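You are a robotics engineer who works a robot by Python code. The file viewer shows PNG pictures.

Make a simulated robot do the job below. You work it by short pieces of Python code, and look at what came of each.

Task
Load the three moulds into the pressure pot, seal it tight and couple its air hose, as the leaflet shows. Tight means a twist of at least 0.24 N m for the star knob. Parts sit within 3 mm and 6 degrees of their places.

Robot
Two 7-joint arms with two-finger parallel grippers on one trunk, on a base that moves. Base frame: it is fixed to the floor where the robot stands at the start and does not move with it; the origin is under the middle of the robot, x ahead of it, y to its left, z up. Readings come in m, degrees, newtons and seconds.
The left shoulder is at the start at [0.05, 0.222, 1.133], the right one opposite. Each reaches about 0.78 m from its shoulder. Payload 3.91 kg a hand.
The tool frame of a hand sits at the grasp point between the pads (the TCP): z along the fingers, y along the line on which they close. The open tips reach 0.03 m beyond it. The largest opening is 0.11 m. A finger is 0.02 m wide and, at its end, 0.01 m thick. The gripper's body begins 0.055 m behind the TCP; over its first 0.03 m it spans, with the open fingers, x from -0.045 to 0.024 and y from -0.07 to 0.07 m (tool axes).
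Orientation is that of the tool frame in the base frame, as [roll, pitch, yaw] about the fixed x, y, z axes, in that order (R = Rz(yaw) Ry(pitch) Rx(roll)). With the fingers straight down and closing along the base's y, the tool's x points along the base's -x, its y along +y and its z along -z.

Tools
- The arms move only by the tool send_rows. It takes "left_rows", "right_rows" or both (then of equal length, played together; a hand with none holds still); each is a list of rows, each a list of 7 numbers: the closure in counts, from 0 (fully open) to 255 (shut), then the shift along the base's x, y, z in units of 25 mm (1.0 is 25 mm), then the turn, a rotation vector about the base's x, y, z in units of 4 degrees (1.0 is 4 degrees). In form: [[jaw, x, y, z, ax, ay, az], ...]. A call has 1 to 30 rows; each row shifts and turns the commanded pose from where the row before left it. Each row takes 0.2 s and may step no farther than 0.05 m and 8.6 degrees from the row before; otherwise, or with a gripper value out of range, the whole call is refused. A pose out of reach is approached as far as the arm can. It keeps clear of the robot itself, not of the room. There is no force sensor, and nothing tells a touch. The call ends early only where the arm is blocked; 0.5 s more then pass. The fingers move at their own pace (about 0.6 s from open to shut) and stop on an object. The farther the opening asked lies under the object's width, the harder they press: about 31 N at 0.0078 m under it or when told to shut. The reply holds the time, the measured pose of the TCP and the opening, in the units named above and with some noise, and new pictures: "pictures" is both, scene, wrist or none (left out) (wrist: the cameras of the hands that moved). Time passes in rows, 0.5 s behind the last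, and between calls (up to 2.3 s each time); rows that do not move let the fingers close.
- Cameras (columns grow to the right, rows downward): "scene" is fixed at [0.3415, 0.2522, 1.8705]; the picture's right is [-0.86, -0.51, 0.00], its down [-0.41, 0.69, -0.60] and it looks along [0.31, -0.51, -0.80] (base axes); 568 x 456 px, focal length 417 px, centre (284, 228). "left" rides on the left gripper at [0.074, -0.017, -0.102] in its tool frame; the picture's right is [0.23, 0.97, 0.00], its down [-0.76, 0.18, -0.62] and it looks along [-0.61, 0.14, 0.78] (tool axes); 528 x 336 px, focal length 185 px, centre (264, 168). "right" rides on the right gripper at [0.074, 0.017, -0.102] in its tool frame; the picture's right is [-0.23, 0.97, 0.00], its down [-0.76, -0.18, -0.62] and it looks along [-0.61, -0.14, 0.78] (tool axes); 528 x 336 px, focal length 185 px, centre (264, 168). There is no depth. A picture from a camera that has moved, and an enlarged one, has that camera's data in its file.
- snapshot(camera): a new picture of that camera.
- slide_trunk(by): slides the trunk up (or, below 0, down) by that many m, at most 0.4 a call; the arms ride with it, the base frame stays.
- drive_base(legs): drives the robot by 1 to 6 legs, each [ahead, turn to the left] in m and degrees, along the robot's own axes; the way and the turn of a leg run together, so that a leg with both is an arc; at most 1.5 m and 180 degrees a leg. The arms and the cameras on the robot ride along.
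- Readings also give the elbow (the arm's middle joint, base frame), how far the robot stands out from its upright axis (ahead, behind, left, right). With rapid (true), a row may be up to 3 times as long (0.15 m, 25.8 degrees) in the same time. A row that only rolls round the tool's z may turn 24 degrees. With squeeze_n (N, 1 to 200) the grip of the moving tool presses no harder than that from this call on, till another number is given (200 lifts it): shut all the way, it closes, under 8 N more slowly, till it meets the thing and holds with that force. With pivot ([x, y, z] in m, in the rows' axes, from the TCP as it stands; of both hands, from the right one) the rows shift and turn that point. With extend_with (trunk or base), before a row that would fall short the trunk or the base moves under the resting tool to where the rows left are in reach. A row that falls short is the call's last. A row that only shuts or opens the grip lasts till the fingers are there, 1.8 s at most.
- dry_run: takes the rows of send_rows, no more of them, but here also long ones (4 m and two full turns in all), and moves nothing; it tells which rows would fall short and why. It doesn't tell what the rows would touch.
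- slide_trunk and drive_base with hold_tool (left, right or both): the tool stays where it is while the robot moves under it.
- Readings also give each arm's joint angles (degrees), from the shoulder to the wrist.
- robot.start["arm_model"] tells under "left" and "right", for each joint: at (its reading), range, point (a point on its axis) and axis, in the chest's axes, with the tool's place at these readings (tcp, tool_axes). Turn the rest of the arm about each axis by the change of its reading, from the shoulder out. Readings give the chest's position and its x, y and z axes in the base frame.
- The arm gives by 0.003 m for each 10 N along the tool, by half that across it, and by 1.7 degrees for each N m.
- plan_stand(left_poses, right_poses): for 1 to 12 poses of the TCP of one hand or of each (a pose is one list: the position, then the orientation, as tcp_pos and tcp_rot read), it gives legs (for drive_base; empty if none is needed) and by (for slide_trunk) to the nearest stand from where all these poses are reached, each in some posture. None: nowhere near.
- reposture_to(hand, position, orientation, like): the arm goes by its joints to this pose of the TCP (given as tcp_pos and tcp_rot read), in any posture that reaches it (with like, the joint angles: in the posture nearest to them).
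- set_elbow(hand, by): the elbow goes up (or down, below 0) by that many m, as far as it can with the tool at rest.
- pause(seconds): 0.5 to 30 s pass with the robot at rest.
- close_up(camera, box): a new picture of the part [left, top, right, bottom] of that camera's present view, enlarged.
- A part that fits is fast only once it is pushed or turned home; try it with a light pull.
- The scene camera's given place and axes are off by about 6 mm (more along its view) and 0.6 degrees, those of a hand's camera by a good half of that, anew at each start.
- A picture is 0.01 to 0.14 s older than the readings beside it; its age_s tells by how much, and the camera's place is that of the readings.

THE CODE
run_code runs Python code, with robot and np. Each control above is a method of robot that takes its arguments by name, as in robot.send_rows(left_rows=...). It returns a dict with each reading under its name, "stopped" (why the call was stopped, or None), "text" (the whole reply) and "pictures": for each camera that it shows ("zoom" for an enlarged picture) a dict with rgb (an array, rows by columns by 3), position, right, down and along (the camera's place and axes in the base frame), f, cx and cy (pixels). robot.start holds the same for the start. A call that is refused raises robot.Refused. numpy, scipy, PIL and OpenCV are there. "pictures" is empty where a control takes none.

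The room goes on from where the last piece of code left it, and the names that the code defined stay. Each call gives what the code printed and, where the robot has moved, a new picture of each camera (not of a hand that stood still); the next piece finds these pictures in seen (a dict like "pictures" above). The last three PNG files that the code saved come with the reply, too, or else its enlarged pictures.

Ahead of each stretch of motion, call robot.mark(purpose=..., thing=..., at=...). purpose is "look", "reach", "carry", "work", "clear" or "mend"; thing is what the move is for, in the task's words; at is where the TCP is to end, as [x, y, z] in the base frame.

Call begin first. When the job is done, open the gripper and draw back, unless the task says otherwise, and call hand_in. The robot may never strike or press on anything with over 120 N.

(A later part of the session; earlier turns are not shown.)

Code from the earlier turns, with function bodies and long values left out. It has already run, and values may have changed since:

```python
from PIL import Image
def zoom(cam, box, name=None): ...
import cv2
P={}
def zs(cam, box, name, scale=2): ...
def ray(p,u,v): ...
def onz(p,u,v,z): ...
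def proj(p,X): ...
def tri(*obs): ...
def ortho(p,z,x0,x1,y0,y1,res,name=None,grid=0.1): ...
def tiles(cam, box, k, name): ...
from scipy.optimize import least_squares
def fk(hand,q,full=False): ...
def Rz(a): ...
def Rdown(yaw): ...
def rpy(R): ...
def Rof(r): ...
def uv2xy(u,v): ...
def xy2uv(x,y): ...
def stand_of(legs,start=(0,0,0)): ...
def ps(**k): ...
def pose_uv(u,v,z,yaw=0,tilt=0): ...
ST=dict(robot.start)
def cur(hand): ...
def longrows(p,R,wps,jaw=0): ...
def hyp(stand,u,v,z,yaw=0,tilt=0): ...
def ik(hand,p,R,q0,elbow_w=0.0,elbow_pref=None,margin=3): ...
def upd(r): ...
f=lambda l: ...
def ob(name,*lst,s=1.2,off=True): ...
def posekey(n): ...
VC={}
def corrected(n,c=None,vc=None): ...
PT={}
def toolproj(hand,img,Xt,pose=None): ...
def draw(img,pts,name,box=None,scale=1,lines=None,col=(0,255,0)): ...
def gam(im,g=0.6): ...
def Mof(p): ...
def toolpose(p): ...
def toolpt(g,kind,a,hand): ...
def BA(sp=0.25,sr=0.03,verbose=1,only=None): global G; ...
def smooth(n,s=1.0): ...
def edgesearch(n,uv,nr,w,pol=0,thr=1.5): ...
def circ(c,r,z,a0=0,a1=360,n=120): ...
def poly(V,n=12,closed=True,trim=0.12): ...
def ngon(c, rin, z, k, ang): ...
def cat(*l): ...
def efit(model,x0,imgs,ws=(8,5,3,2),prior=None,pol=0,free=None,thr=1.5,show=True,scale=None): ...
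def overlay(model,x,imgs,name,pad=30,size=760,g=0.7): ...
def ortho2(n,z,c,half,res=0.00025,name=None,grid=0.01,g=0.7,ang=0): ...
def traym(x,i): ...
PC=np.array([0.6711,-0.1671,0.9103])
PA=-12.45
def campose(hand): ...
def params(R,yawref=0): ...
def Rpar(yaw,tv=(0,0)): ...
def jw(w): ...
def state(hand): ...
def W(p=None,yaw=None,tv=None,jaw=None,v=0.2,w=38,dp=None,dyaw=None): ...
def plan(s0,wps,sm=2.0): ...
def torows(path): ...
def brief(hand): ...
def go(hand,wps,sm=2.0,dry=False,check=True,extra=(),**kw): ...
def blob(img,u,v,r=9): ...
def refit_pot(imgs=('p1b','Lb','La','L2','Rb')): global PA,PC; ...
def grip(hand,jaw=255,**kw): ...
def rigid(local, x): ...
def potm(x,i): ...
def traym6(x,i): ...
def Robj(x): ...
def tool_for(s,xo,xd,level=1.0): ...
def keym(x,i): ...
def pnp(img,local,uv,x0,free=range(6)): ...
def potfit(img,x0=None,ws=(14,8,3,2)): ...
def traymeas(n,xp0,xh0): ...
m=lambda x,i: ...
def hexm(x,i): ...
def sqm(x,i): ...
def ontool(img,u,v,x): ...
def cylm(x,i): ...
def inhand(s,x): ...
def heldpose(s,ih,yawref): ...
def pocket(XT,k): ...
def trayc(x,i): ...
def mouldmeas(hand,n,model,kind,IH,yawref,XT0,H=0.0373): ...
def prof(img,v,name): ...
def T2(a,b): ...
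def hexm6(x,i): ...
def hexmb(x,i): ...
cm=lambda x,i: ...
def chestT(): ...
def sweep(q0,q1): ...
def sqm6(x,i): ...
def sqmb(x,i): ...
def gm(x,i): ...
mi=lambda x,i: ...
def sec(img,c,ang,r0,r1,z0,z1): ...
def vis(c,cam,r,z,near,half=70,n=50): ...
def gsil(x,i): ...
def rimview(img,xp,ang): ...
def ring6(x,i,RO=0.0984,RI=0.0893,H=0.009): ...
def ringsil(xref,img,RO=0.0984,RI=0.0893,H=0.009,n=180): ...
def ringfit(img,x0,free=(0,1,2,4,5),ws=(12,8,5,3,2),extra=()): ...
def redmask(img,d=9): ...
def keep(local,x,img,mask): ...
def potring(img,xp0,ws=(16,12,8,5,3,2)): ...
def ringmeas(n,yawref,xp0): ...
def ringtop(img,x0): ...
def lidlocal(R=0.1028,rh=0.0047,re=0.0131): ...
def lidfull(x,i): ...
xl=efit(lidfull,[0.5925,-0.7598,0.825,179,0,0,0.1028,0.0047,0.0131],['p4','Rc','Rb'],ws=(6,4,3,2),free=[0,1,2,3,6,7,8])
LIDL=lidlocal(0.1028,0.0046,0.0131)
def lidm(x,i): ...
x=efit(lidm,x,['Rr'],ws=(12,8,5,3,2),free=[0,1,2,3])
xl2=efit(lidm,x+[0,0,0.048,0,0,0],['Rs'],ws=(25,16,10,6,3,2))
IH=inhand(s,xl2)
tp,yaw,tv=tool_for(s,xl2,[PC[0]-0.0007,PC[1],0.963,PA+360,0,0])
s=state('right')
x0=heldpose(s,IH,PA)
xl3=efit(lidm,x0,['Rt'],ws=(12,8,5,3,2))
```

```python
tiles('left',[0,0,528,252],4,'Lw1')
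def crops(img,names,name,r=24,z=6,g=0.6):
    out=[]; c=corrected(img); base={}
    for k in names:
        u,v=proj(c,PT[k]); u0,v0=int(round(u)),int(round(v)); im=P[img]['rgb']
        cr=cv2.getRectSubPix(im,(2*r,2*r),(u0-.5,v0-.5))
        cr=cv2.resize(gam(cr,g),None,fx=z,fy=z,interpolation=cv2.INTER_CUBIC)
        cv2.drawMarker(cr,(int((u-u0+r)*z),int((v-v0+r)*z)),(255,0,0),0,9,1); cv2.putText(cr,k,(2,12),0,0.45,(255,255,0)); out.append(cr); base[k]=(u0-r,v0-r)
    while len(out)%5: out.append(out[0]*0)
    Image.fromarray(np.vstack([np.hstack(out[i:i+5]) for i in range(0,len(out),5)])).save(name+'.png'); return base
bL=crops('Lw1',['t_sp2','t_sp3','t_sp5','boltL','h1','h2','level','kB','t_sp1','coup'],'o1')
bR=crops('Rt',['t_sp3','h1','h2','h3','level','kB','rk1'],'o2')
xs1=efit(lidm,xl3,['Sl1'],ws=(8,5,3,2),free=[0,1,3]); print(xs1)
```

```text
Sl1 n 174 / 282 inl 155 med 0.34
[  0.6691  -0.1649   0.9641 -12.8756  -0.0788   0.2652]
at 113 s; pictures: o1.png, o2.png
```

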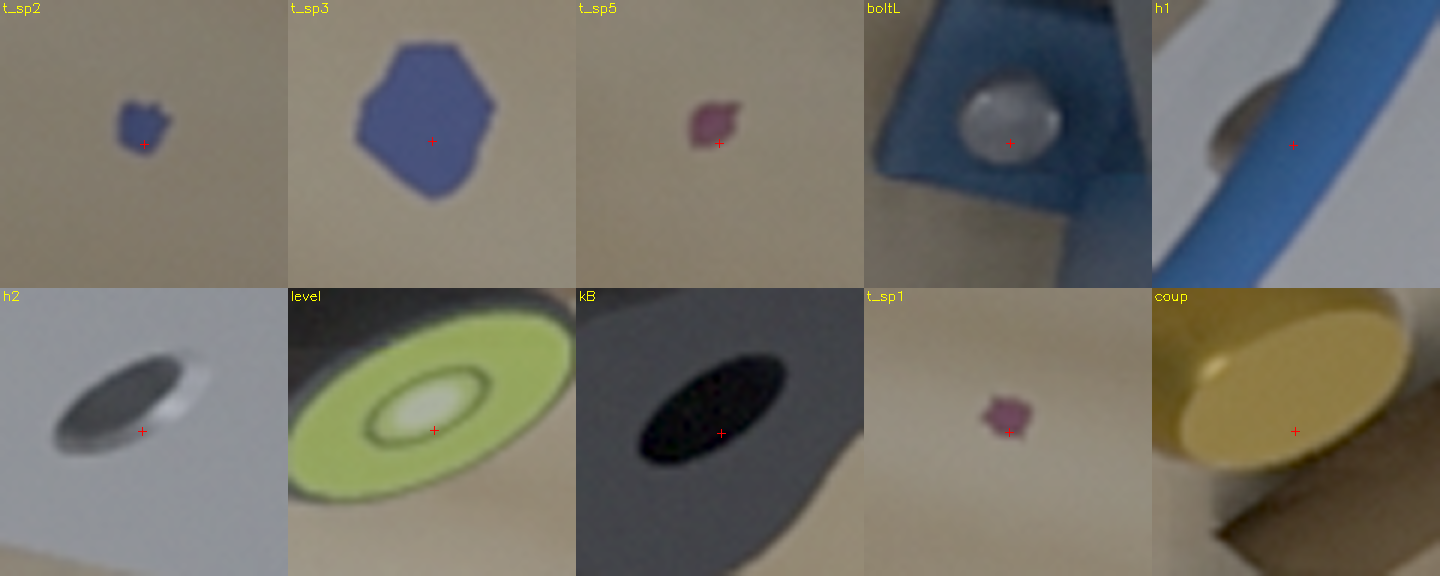

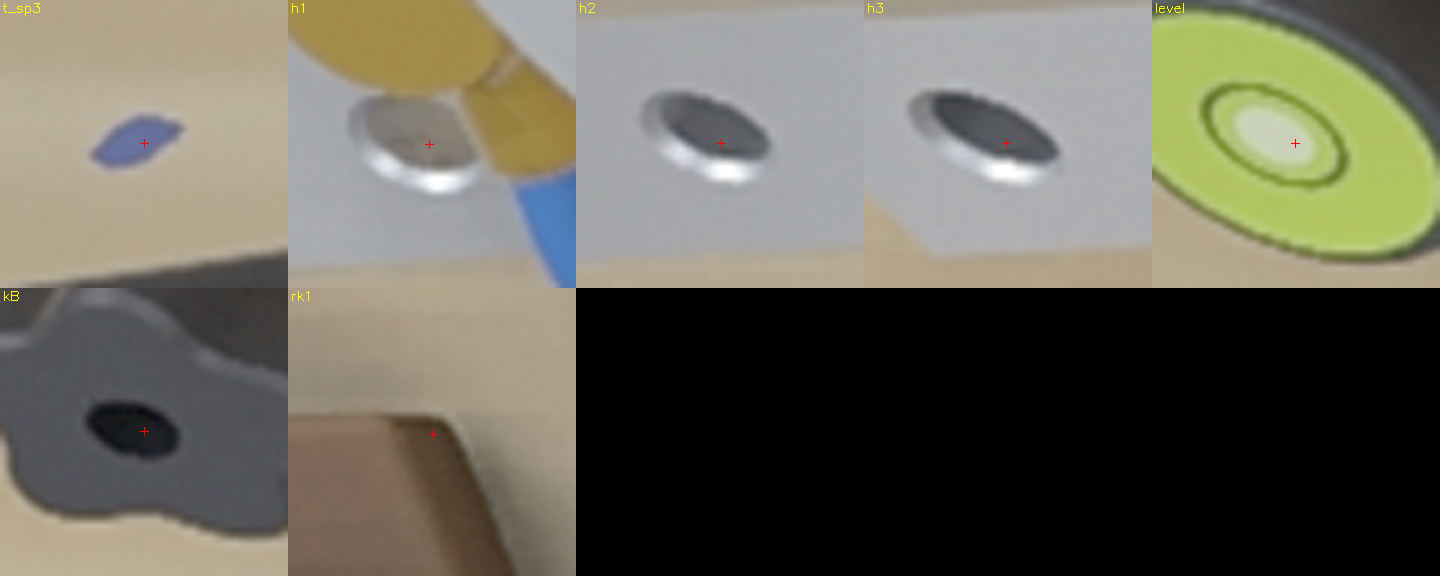

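```python
def cobs(base,names,clicks,r=24,z=6):
    o={}
    for k,(u,v) in clicks.items():
        i=names.index(k); o[k]=(base[k][0]+(u+.5-(i%5)*2*r*z)/z, base[k][1]+(v+.5-(i//5)*2*r*z)/z)
    return o
def localize(img,obs,sp=1.5,sr=0.06):
    X=np.array([PT[k] for k in obs]); uv=np.array(list(obs.values()))
    f=lambda v: np.concatenate([((proj(corrected(img,None,v),X)-uv)/0.6).ravel(),v/np.array([sp]*3+[sr]*3)])
    r=least_squares(f,np.zeros(6),loss='soft_l1'); VC[posekey(img)]=r.x; print(img,'view corr',r.x.round(2),'res',np.abs(r.fun[:-6]*0.6).round(1))
nL=['t_sp2','t_sp3','t_sp5','boltL','h1','h2','level','kB','t_sp1','coup']
oL=cobs(bL,nL,{'t_sp2':(142,126),'t_sp3':(427,119),'t_sp5':(713,123),'boltL':(1010,123),'h2':(131,403),'level':(428,407),'kB':(712,409),'t_sp1':(1007,416)})
localize('Lw1',oL)
nR=['t_sp3','h1','h2','h3','level','kB','rk1']
oR=cobs(bR,nR,{'t_sp3':(136,141),'h1':(415,144),'h2':(706,137),'h3':(983,138),'level':(1275,135),'kB':(132,429)})
localize('Rt',oR)
print(posekey('Ll1')==posekey('Lw1'))
xw=efit(lidm,xl3,['Rt'],ws=(8,5,3,2)); print('wrist',xw)
xj=efit(lidm,xl3,['Sl1','Ll1'],ws=(10,8,5,3,2),free=[0,1,2,3]); print('scene+left',xj)
xj=efit(lidm,xj,['Sl1','Ll1','Rt'],ws=(5,3,2)); print('all',xj)
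def holes(x): return np.array([x[:3]+Robj(x)@Rz(a)@[0.119,0,0] for a in (0,120,240)])
SP=np.array([PT['sF'],PT['sL'],PT['sR']]); print((holes(xj)-SP)*1000)
stm=lambda x,i: cat(*[circ(q,0.004,z,n=14) for q in SP for z in (0.944,0.905)],circ(PC,0.1029,PC[2],n=150))
overlay(lambda x,i: cat(lidm(xj,i),stm(0,0)),None,['Sl1','Ll1'],'o1',size=900,g=0.6)
```

```text
Lw1 view corr [-0.85 -0.05  1.19 -0.05  0.03 -0.04] res [0.2 0.3 0.2 0.  0.1 0.3 0.3 0.4 0.3 0.7 0.1 0.1 0.2 0.2 0.3 0. ]
Rt view corr [ 0.68  0.32 -0.24  0.02 -0.01  0.05] res [0.2 0.  0.1 0.7 0.4 0.3 0.4 0.  0.2 0.3 0.3 0.1]
True
   Rt n 119 / 282 inl 107 med 0.38
wrist [  0.6685  -0.1645   0.9639 -12.8874  -0.0416   0.2843]
   Sl1 n 188 / 282 inl 177 med 0.33
   Ll1 n 18 / 282 inl 18 med 0.2
scene+left [  0.6689  -0.1645   0.965  -12.8501  -0.0788   0.2652]
   Sl1 n 167 / 282 inl 146 med 0.39
   Ll1 n 21 / 282 inl 18 med 0.34
   Rt n 59 / 282 inl 32 med 0.76
all [  0.6689  -0.1647   0.9644 -12.7451   0.0642  -0.0003]
[[-1.0839  1.4209 19.5693]
 [-0.5605  2.0666 19.5011]
 [-1.5485  2.4348 19.3123]]
at 113 s; pictures: o1.png
```

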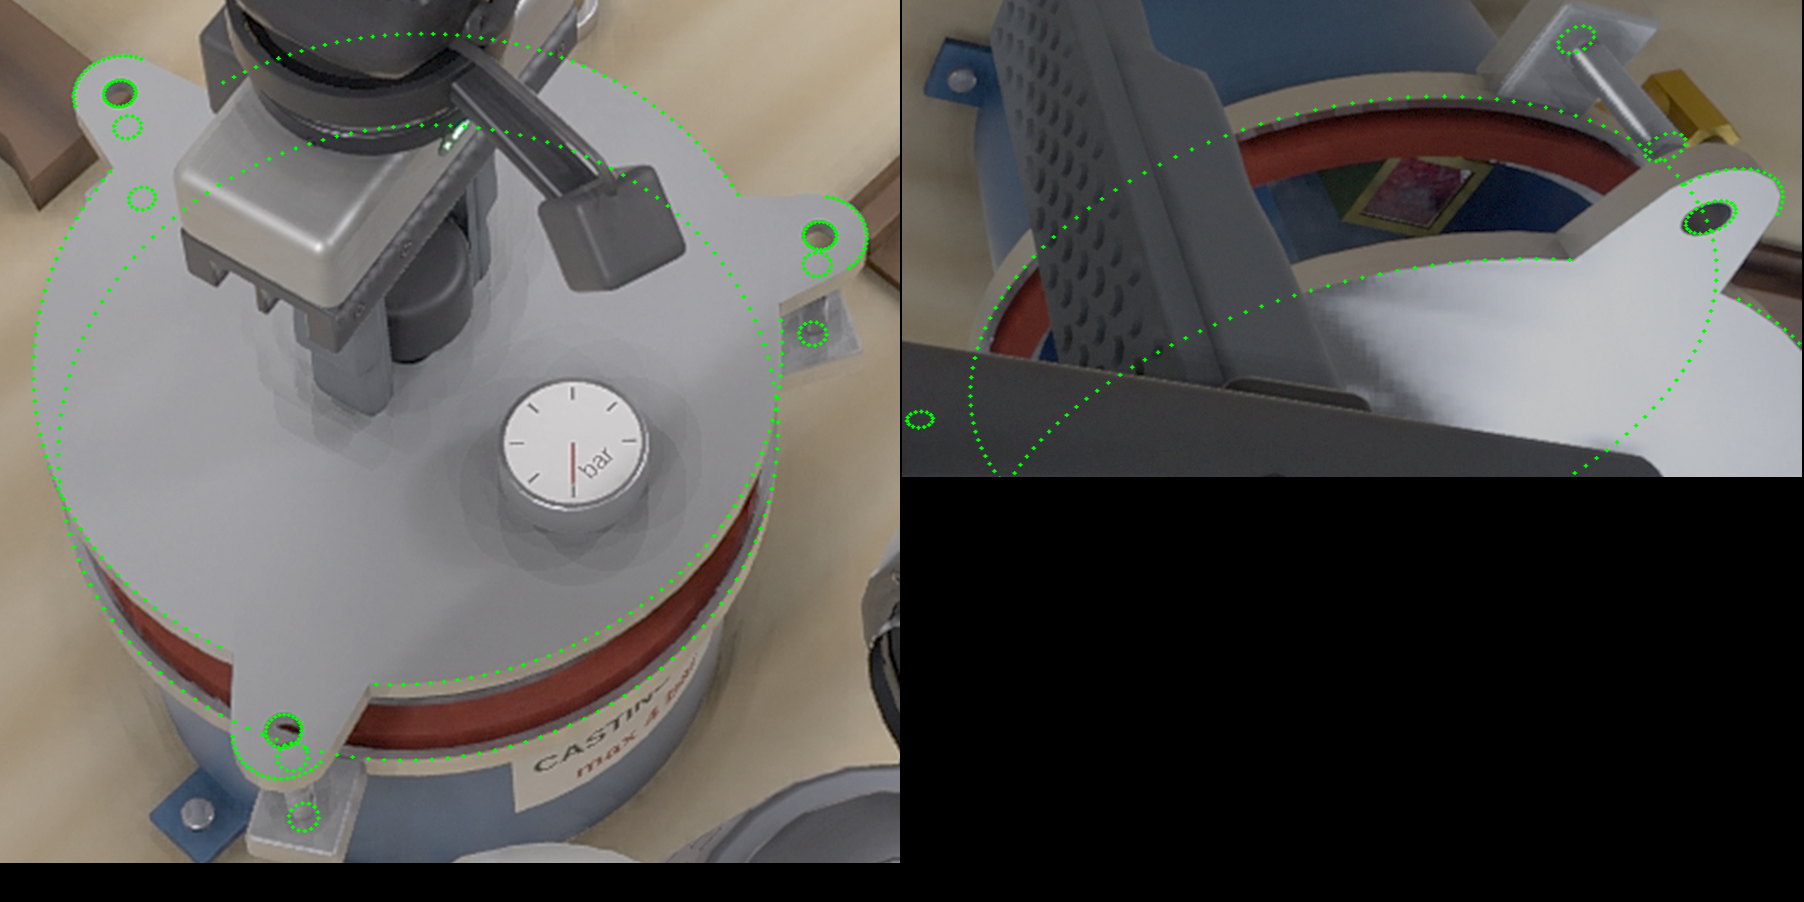

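```python
def track(ref,obs,img,r=20):
    cr,ci=corrected(ref),corrected(img); out={}
    for k,(u,v) in obs.items():
        z=PT[k][2]; X=onz(cr,u,v,z); u1,v1=proj(ci,X); R=r+12
        gx,gy=np.meshgrid(np.arange(-r,r+1),np.arange(-r,r+1)); ui,vi=int(u1),int(v1)
        d=ci['along']+ci['right']*((ui+.5+gx-ci['cx'])/ci['f'])[...,None]+ci['down']*((vi+.5+gy-ci['cy'])/ci['f'])[...,None]
        Wp=ci['position']+d*((z-ci['position'][2])/d[...,2])[...,None]; uv=proj(cr,Wp).astype(np.float32)-.5
        T=cv2.remap(cr['rgb'],uv[...,0],uv[...,1],cv2.INTER_LINEAR); S=ci['rgb'][max(vi-R,0):vi+R+1,max(ui-R,0):ui+R+1]
        if S.shape[:2]!=(2*R+1,2*R+1): continue
        m=cv2.matchTemplate(np.ascontiguousarray(S),T,cv2.TM_CCOEFF_NORMED); j,i=np.unravel_index(m.argmax(),m.shape)
        if m.max()<0.8 or min(i,j)<1 or max(i,j)>=m.shape[0]-1: continue
        sub=lambda a,b,c: 0.5*(a-c)/(a-2*b+c)
        out[k]=(u1+i-12+sub(*m[j,i-1:i+2]),v1+j-12+sub(*m[j-1:j+2,i]))
    return out
def lidmeas(n,x0=None,full=True):
    tiles('right',[0,0,528,252],4,n+'r'); tiles('left',[0,0,528,252],4,n+'L'); zs('left',[280,140,412,224],n+'l'); zs('scene',[208,228,312,335],n+'s'); s=state('right')
    localize(n+'L',track('Lw1',oL,n+'L')); localize(n+'r',track('Rt',{k:v for k,v in oR.items() if k!='h1'},n+'r'))
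    x0=heldpose(s,IH,PA); x0[:3]+=VC[posekey(n+'r')][:3]/1000
    xw=efit(lidm,x0,[n+'r'],ws=(16,10,6,3,2),show=False); print('wrist',xw,'slip',((xw-x0)*[1000,1000,1000,1,1,1]).round(2))
    xj=efit(lidm,xw,[n+'s',n+'l'],ws=(8,5,3,2),free=[0,1,2,3],show=False); print('scene+left',xj)
    x=(xw+xj)/2; print('holes-studs mm\n',((holes(x)-SP)*1000).round(2))
    tl=[]
    for q in SP:
        u,v=proj(corrected(n+'s'),q).astype(int); tl.append(cv2.resize(gam(cv2.getRectSubPix(P[n+'s']['rgb'],(110,110),(int(u),int(v))),0.7),None,fx=4,fy=4,interpolation=cv2.INTER_CUBIC))
    t2=[]
    for img,q in ((n+'l',SP[0]),(n+'r',SP[1]),(n+'r',SP[2])):
        u,v=proj(corrected(img),q).astype(int); t2.append(cv2.resize(gam(cv2.getRectSubPix(P[img]['rgb'],(220,220),(int(u),int(v))),0.6),None,fx=2,fy=2,interpolation=cv2.INTER_CUBIC))
    Image.fromarray(np.vstack([np.hstack(tl),np.hstack(t2)])).save('o1.png')
    return s,x
go('right',[W(dp=[0.0009,-0.0018,-0.003],dyaw=0.35,v=0.012),W(dp=[0,0,-0.0062],v=0.015)],sm=1.5)
s,x=lidmeas('M1')
```

```text
right t 115.0 tcp [ 0.6695 -0.1669  0.9907] yaw -0.54 tilt [ 0.16 -0.03] read [0.67, -0.1664, 0.9914] [180.0, 0.3, 179.5] w 0.037 q [99.3, -3.8, -89.1, 97.5, -81.0, 89.0, -90.5] elbow [0.6441, -0.4535, 1.1834] chest [0.3478, -0.2041, 1.1359] stopped None
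  rows 6 err mm [ 0.58 -0.41 -0.92] deg [0.25 0.06 0.  ]
M1L view corr [-0.8  -0.07  1.28 -0.04  0.03 -0.04] res [0.2 0.3 0.2 0.  0.1 0.3 0.3 0.3 0.3 0.5 0.3 0.3 0.1 0.3 0.3 0.1]
M1r view corr [ 0.79 -0.3   1.02 -0.02 -0.01 -0.  ] res [0.4 0.1 0.  0.  0.3 0.  0.  0. ]
wrist [  0.6701  -0.1675   0.955  -12.2696   0.008    0.1915] slip [ 0.01 -0.07 -0.01  0.05 -0.03 -0.15]
scene+left [  0.6697  -0.1668   0.9554 -12.3061   0.008    0.1915]
holes-studs mm
 [[ 0.17 -0.07 10.06]
 [-0.41 -0.64 10.37]
 [ 0.2  -0.63 10.52]]
at 115 s; pictures: scene, right, M1l.png, M1s.png, o1.png
```

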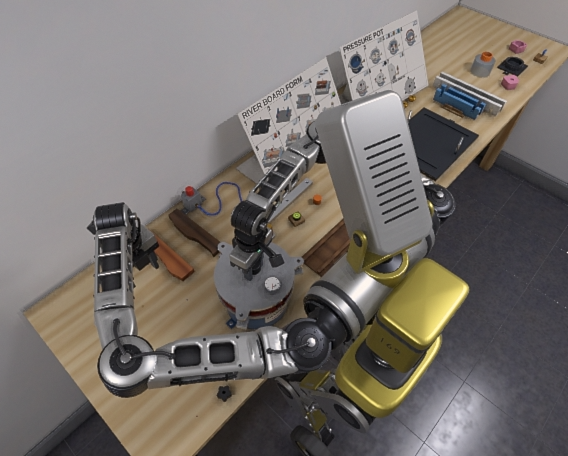

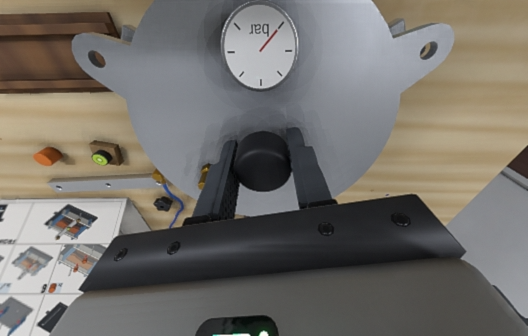

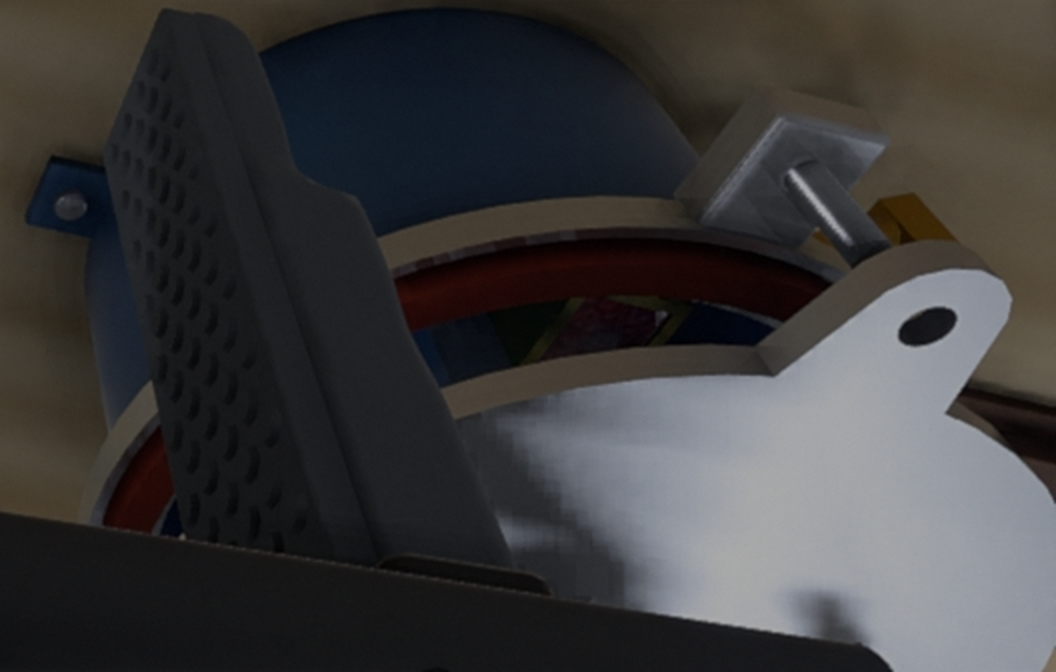

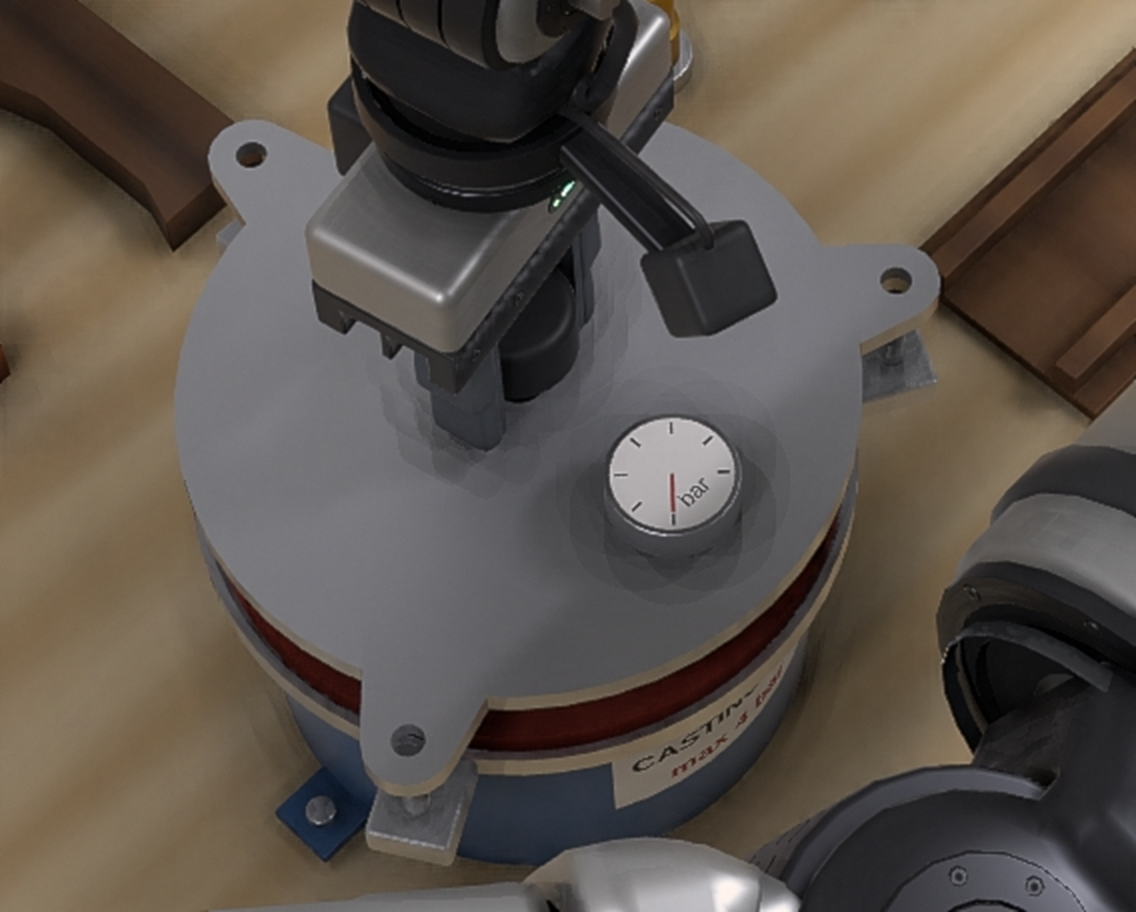

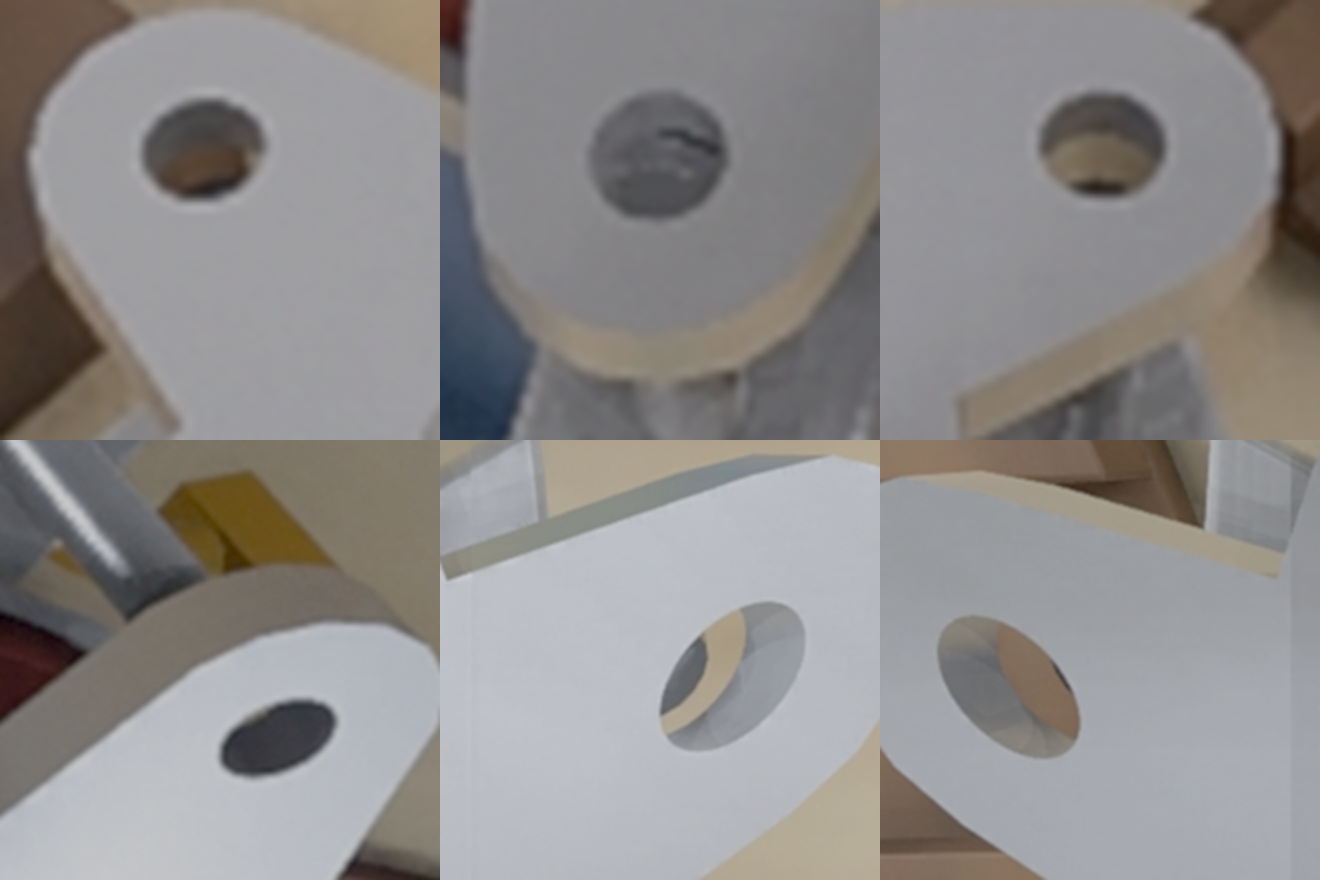

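```python
go('right',[W(dp=[0,0.0003,-0.001],v=0.006),W(dp=[0,0,-0.006],v=0.01)],sm=1.5)
s,x=lidmeas('M2')
```

```text
right t 116.5 tcp [ 0.6697 -0.1655  0.9852] yaw -0.54 tilt [0.06 0.01] read [0.6689, -0.1662, 0.9855] [179.9, 0.2, 179.5] w 0.037 q [98.6, -4.0, -89.8, 97.4, -81.7, 88.4, -90.4] elbow [0.6452, -0.4532, 1.1789] chest [0.3478, -0.2041, 1.1359] stopped None
  rows 6 err mm [0.22 1.1  1.48] deg [-0.01 -0.11  0.04]
M2L view corr [-0.9  -0.06  1.24 -0.05  0.03 -0.03] res [0.2 0.2 0.3 0.  0.1 0.2 0.3 0.3 0.3 0.5 0.3 0.2 0.  0.4 0.2 0.1]
M2r view corr [ 0.79 -1.07 -1.02  0.02 -0.01  0.  ] res [0.5 0.2 0.5 0.1 0.1 0.2 0.3 0.1]
wrist [  0.6703  -0.1669   0.9475 -12.2909  -0.0561   0.203 ] slip [-0.02  0.04 -0.    0.04  0.02 -0.18]
scene+left [  0.6698  -0.1664   0.9482 -12.3194  -0.0561   0.203 ]
holes-studs mm
 [[ 0.27  0.42  2.69]
 [-0.27 -0.1   2.87]
 [ 0.28 -0.07  3.26]]
at 117 s; pictures: scene, right, M2l.png, M2s.png, o1.png
```

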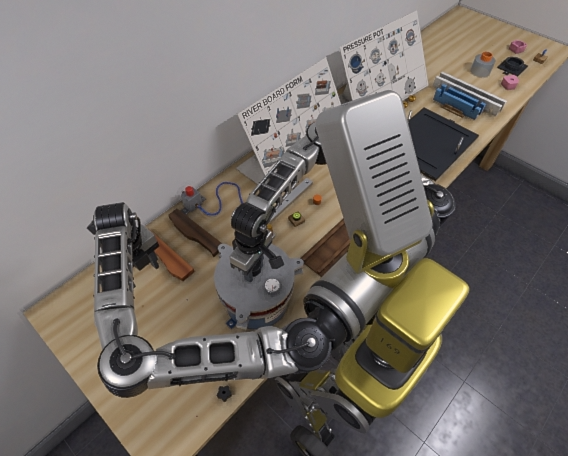

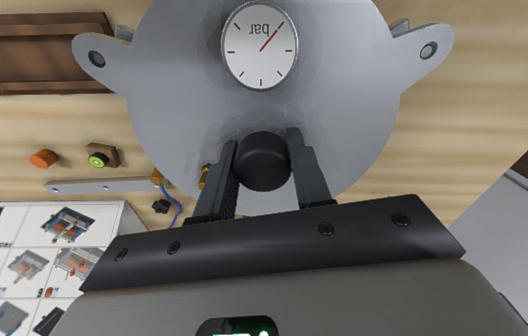

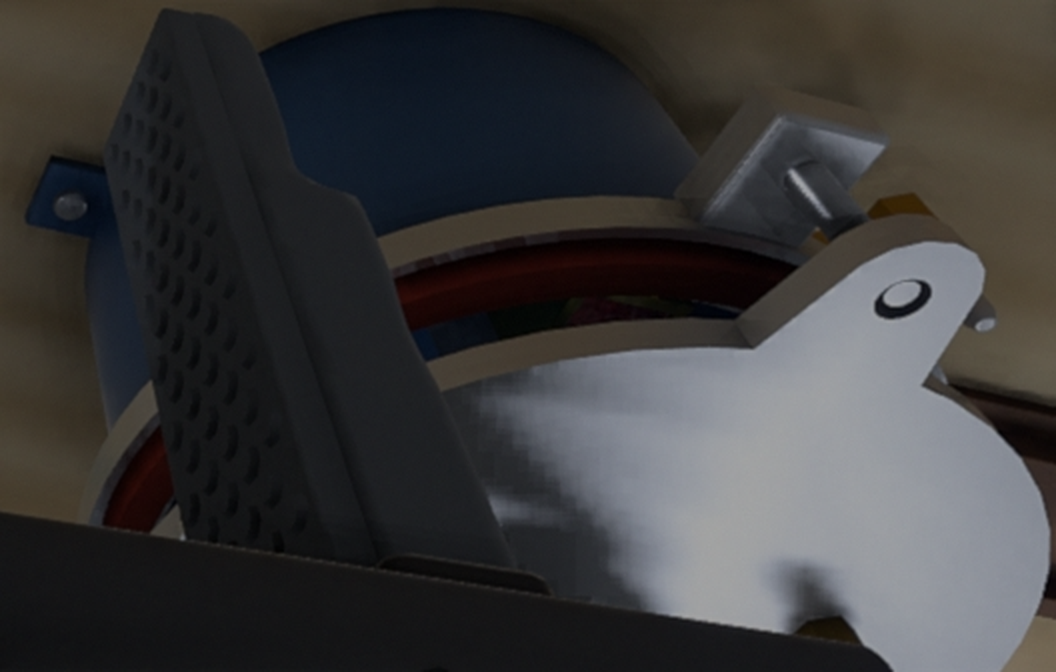

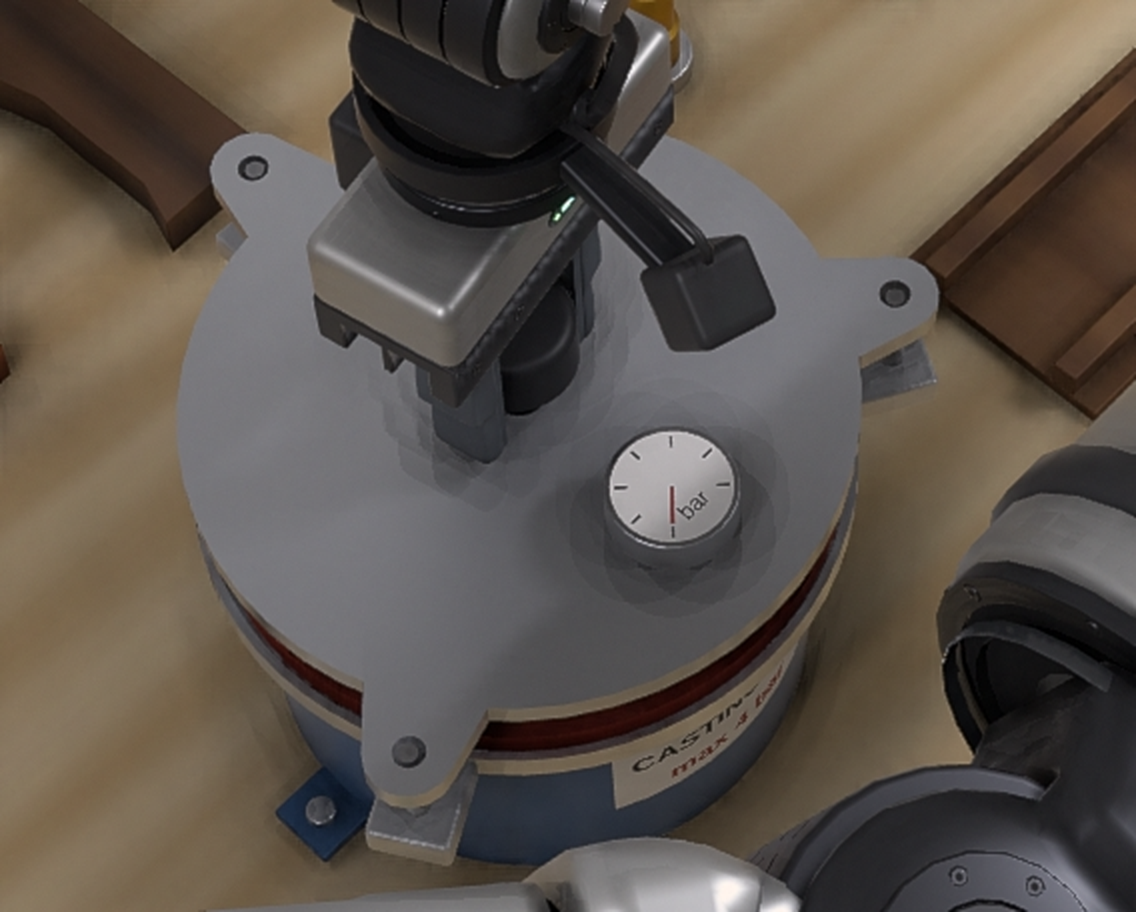

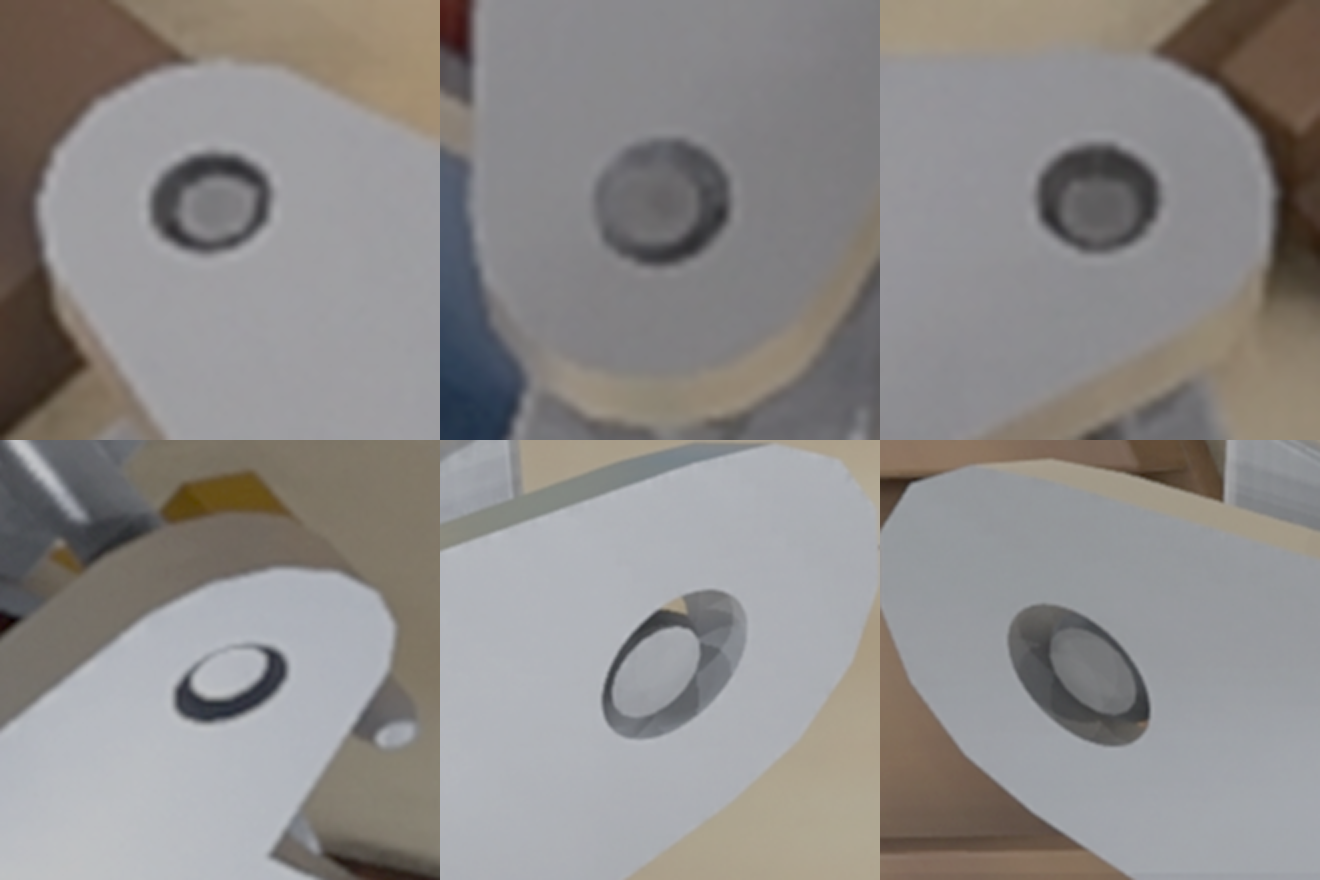

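```python
go('right',[W(dp=[0,0,-0.012],dyaw=-0.1,v=0.015)],sm=1.5)
s,x=lidmeas('M3')
if np.abs(x[4:6]).max()<0.8 and x[2]<0.9375:
    go('right',[W(dp=[0,0,0.9232-x[2]],v=0.015)],sm=1.5)
    s,x=lidmeas('M4')
```

```text
right t 118.0 tcp [ 0.6693 -0.1661  0.9717] yaw -0.60 tilt [-0.12 -0.08] read [0.6692, -0.1666, 0.9717] [180.0, 0.3, 179.5] w 0.037 q [97.5, -4.0, -91.1, 97.9, -83.0, 87.3, -90.1] elbow [0.6458, -0.454, 1.175] chest [0.3478, -0.2041, 1.1359] stopped None
  rows 6 err mm [-0.46 -0.6  -1.43] deg [ 0.04 -0.18 -0.09]
M3L view corr [-0.77 -0.04  1.25 -0.05  0.03 -0.04] res [0.2 0.2 0.2 0.  0.1 0.3 0.3 0.4 0.3 0.7 0.1 0.2 0.2 0.3 0.3 0. ]
M3r view corr [ 1.04  0.18 -0.31  0.04 -0.    0.02] res [0.1 0.3 0.5 0.5 0.4 0.  0.2 0.1]
wrist [  0.67    -0.1664   0.9347 -12.3269  -0.1538  -0.0051] slip [-0.13 -0.01 -0.06  0.06  0.1  -0.3 ]
scene+left [  0.6695  -0.1662   0.9362 -12.241   -0.1538  -0.0051]
holes-studs mm
 [[ 0.    0.81 -9.25]
 [-0.6   0.23 -9.86]
 [ 0.04  0.24 -9.29]]
right t 119.5 tcp [ 0.6695 -0.1668  0.9625] yaw -0.59 tilt [ 0.03 -0.18] read [0.6693, -0.1668, 0.9627] [179.8, 0.2, 179.5] w 0.037 q [96.6, -4.1, -92.1, 97.9, -84.1, 86.4, -90.0] elbow [0.6466, -0.4535, 1.1665] chest [0.3477, -0.204, 1.136] stopped None
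  rows 6 err mm [ 0.19 -0.7   3.03] deg [ 0.02  0.16 -0.11]
M4L view corr [-0.79 -0.07  1.21 -0.04  0.03 -0.04] res [0.3 0.2 0.2 0.  0.2 0.3 0.3 0.3 0.2 0.9 0.3 0.3 0.1 0.5 0.3 0.1]
M4r view corr [ 0.89  0.01 -1.14  0.04  0.    0.02] res [0.5 0.2 0.6 0.3 0.1 0.1 0.2 0. ]
wrist [  0.6701  -0.1669   0.9246 -12.3217  -0.1652  -0.0399] slip [-0.12  0.23 -0.14  0.05 -0.07 -0.23]
scene+left [  0.6698  -0.166    0.9262 -12.2989  -0.1652  -0.0399]
holes-studs mm
 [[  0.2    0.6  -19.23]
 [ -0.34   0.09 -19.97]
 [  0.2    0.12 -19.38]]
at 120 s; pictures: scene, right, M4l.png, M4s.png, o1.png
```

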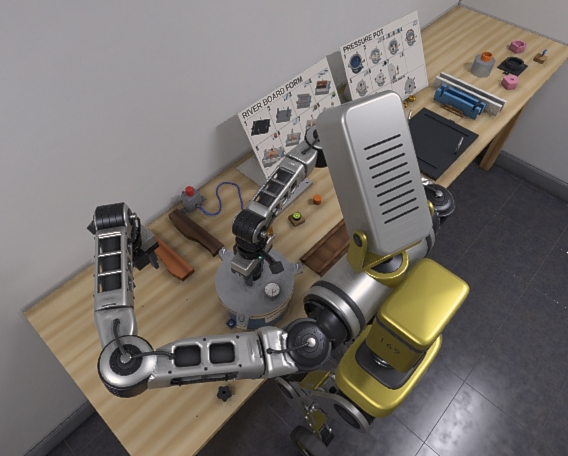

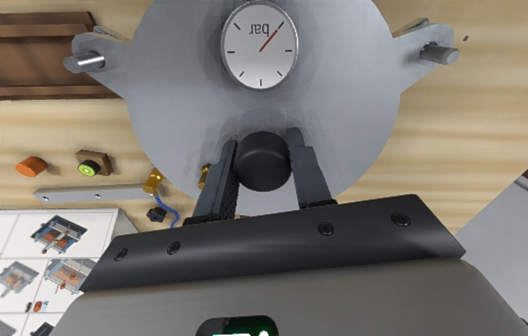

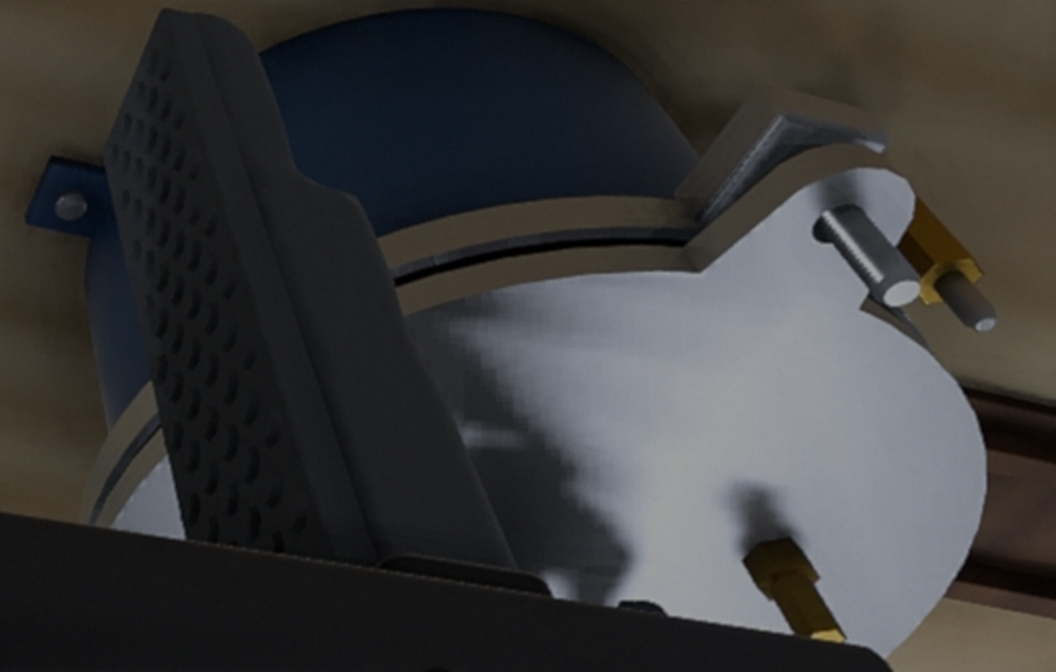

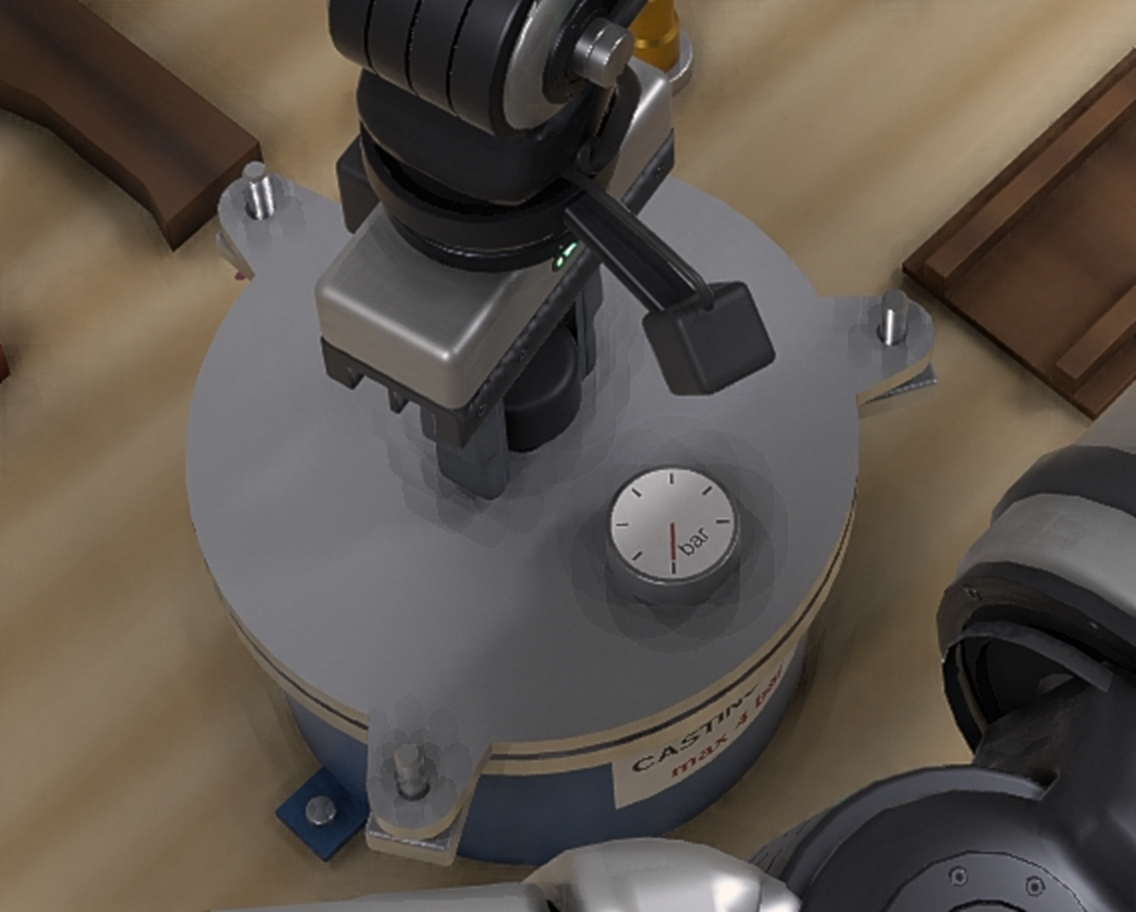

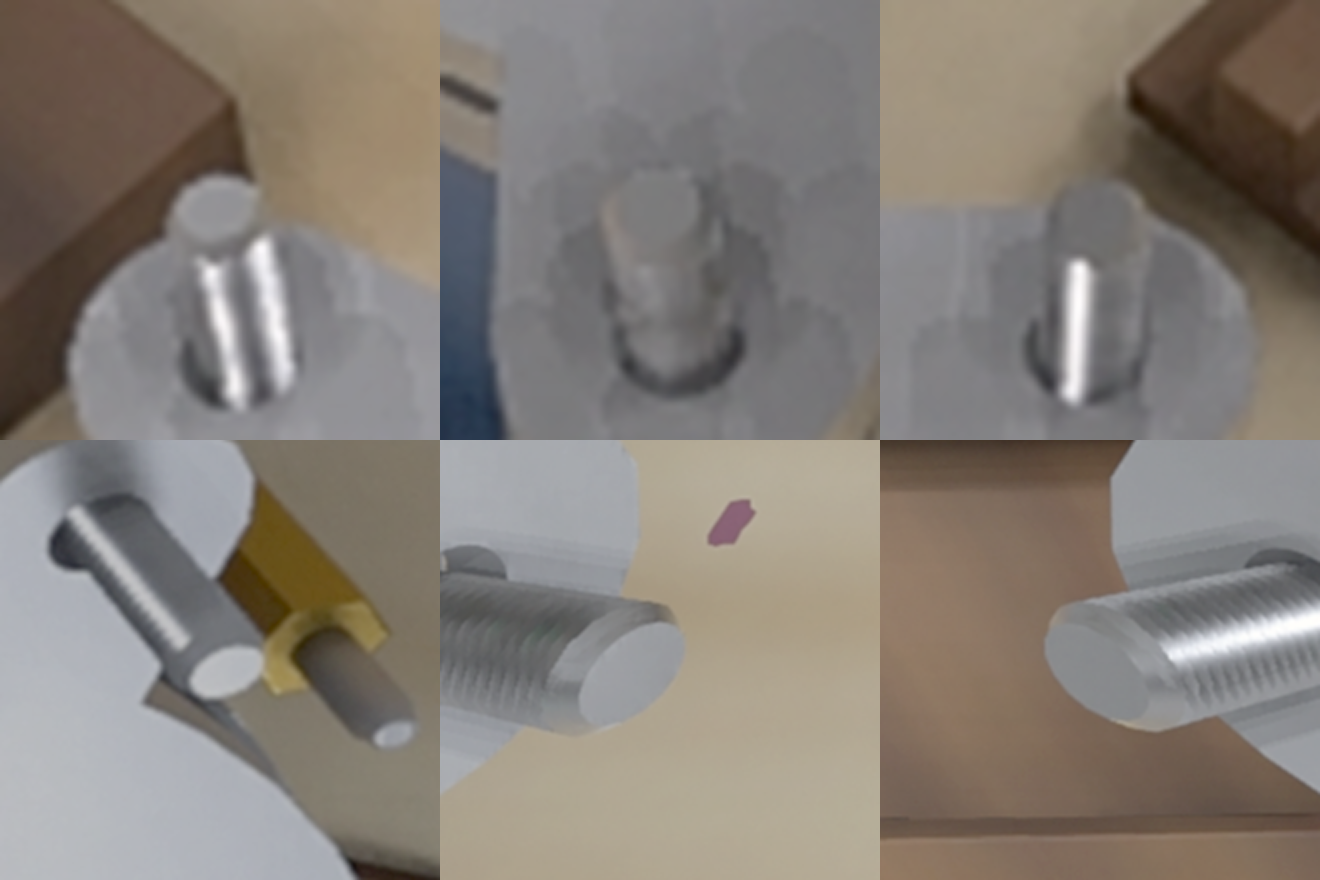

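```python
Image.fromarray(np.vstack([np.hstack([ortho2(n,PT[k][2],PT[k],0.03,res=0.00012,grid=0.005,g=0.5) for n,k in l]) for l in ([('Lu','kC'),('p6','kC'),('Lq','kA')],[('p2','kA'),('Rp','kB'),('p3','kB')])])).save('o1.png')
def sideview(n,k,r=120,z=3):
    u,v=proj(corrected(n),PT[k]-[0,0,0.01]); return cv2.resize(gam(cv2.getRectSubPix(P[n]['rgb'],(r,r),(float(u),float(v))),0.5),(480,480),interpolation=cv2.INTER_CUBIC)
Image.fromarray(np.hstack([sideview('Rb','kC',110),sideview('Rg','kB',130),sideview('Lu','kA',120)])).save('o2.png')
print([PT[k] for k in ('kA','kB','kC')])
```

```text
[array([0.5986, 0.0923, 0.8228]), array([ 0.8558, -0.4432,  0.8226]), array([ 1.0529, -0.0878,  0.8233])]
at 120 s; pictures: o1.png, o2.png
```

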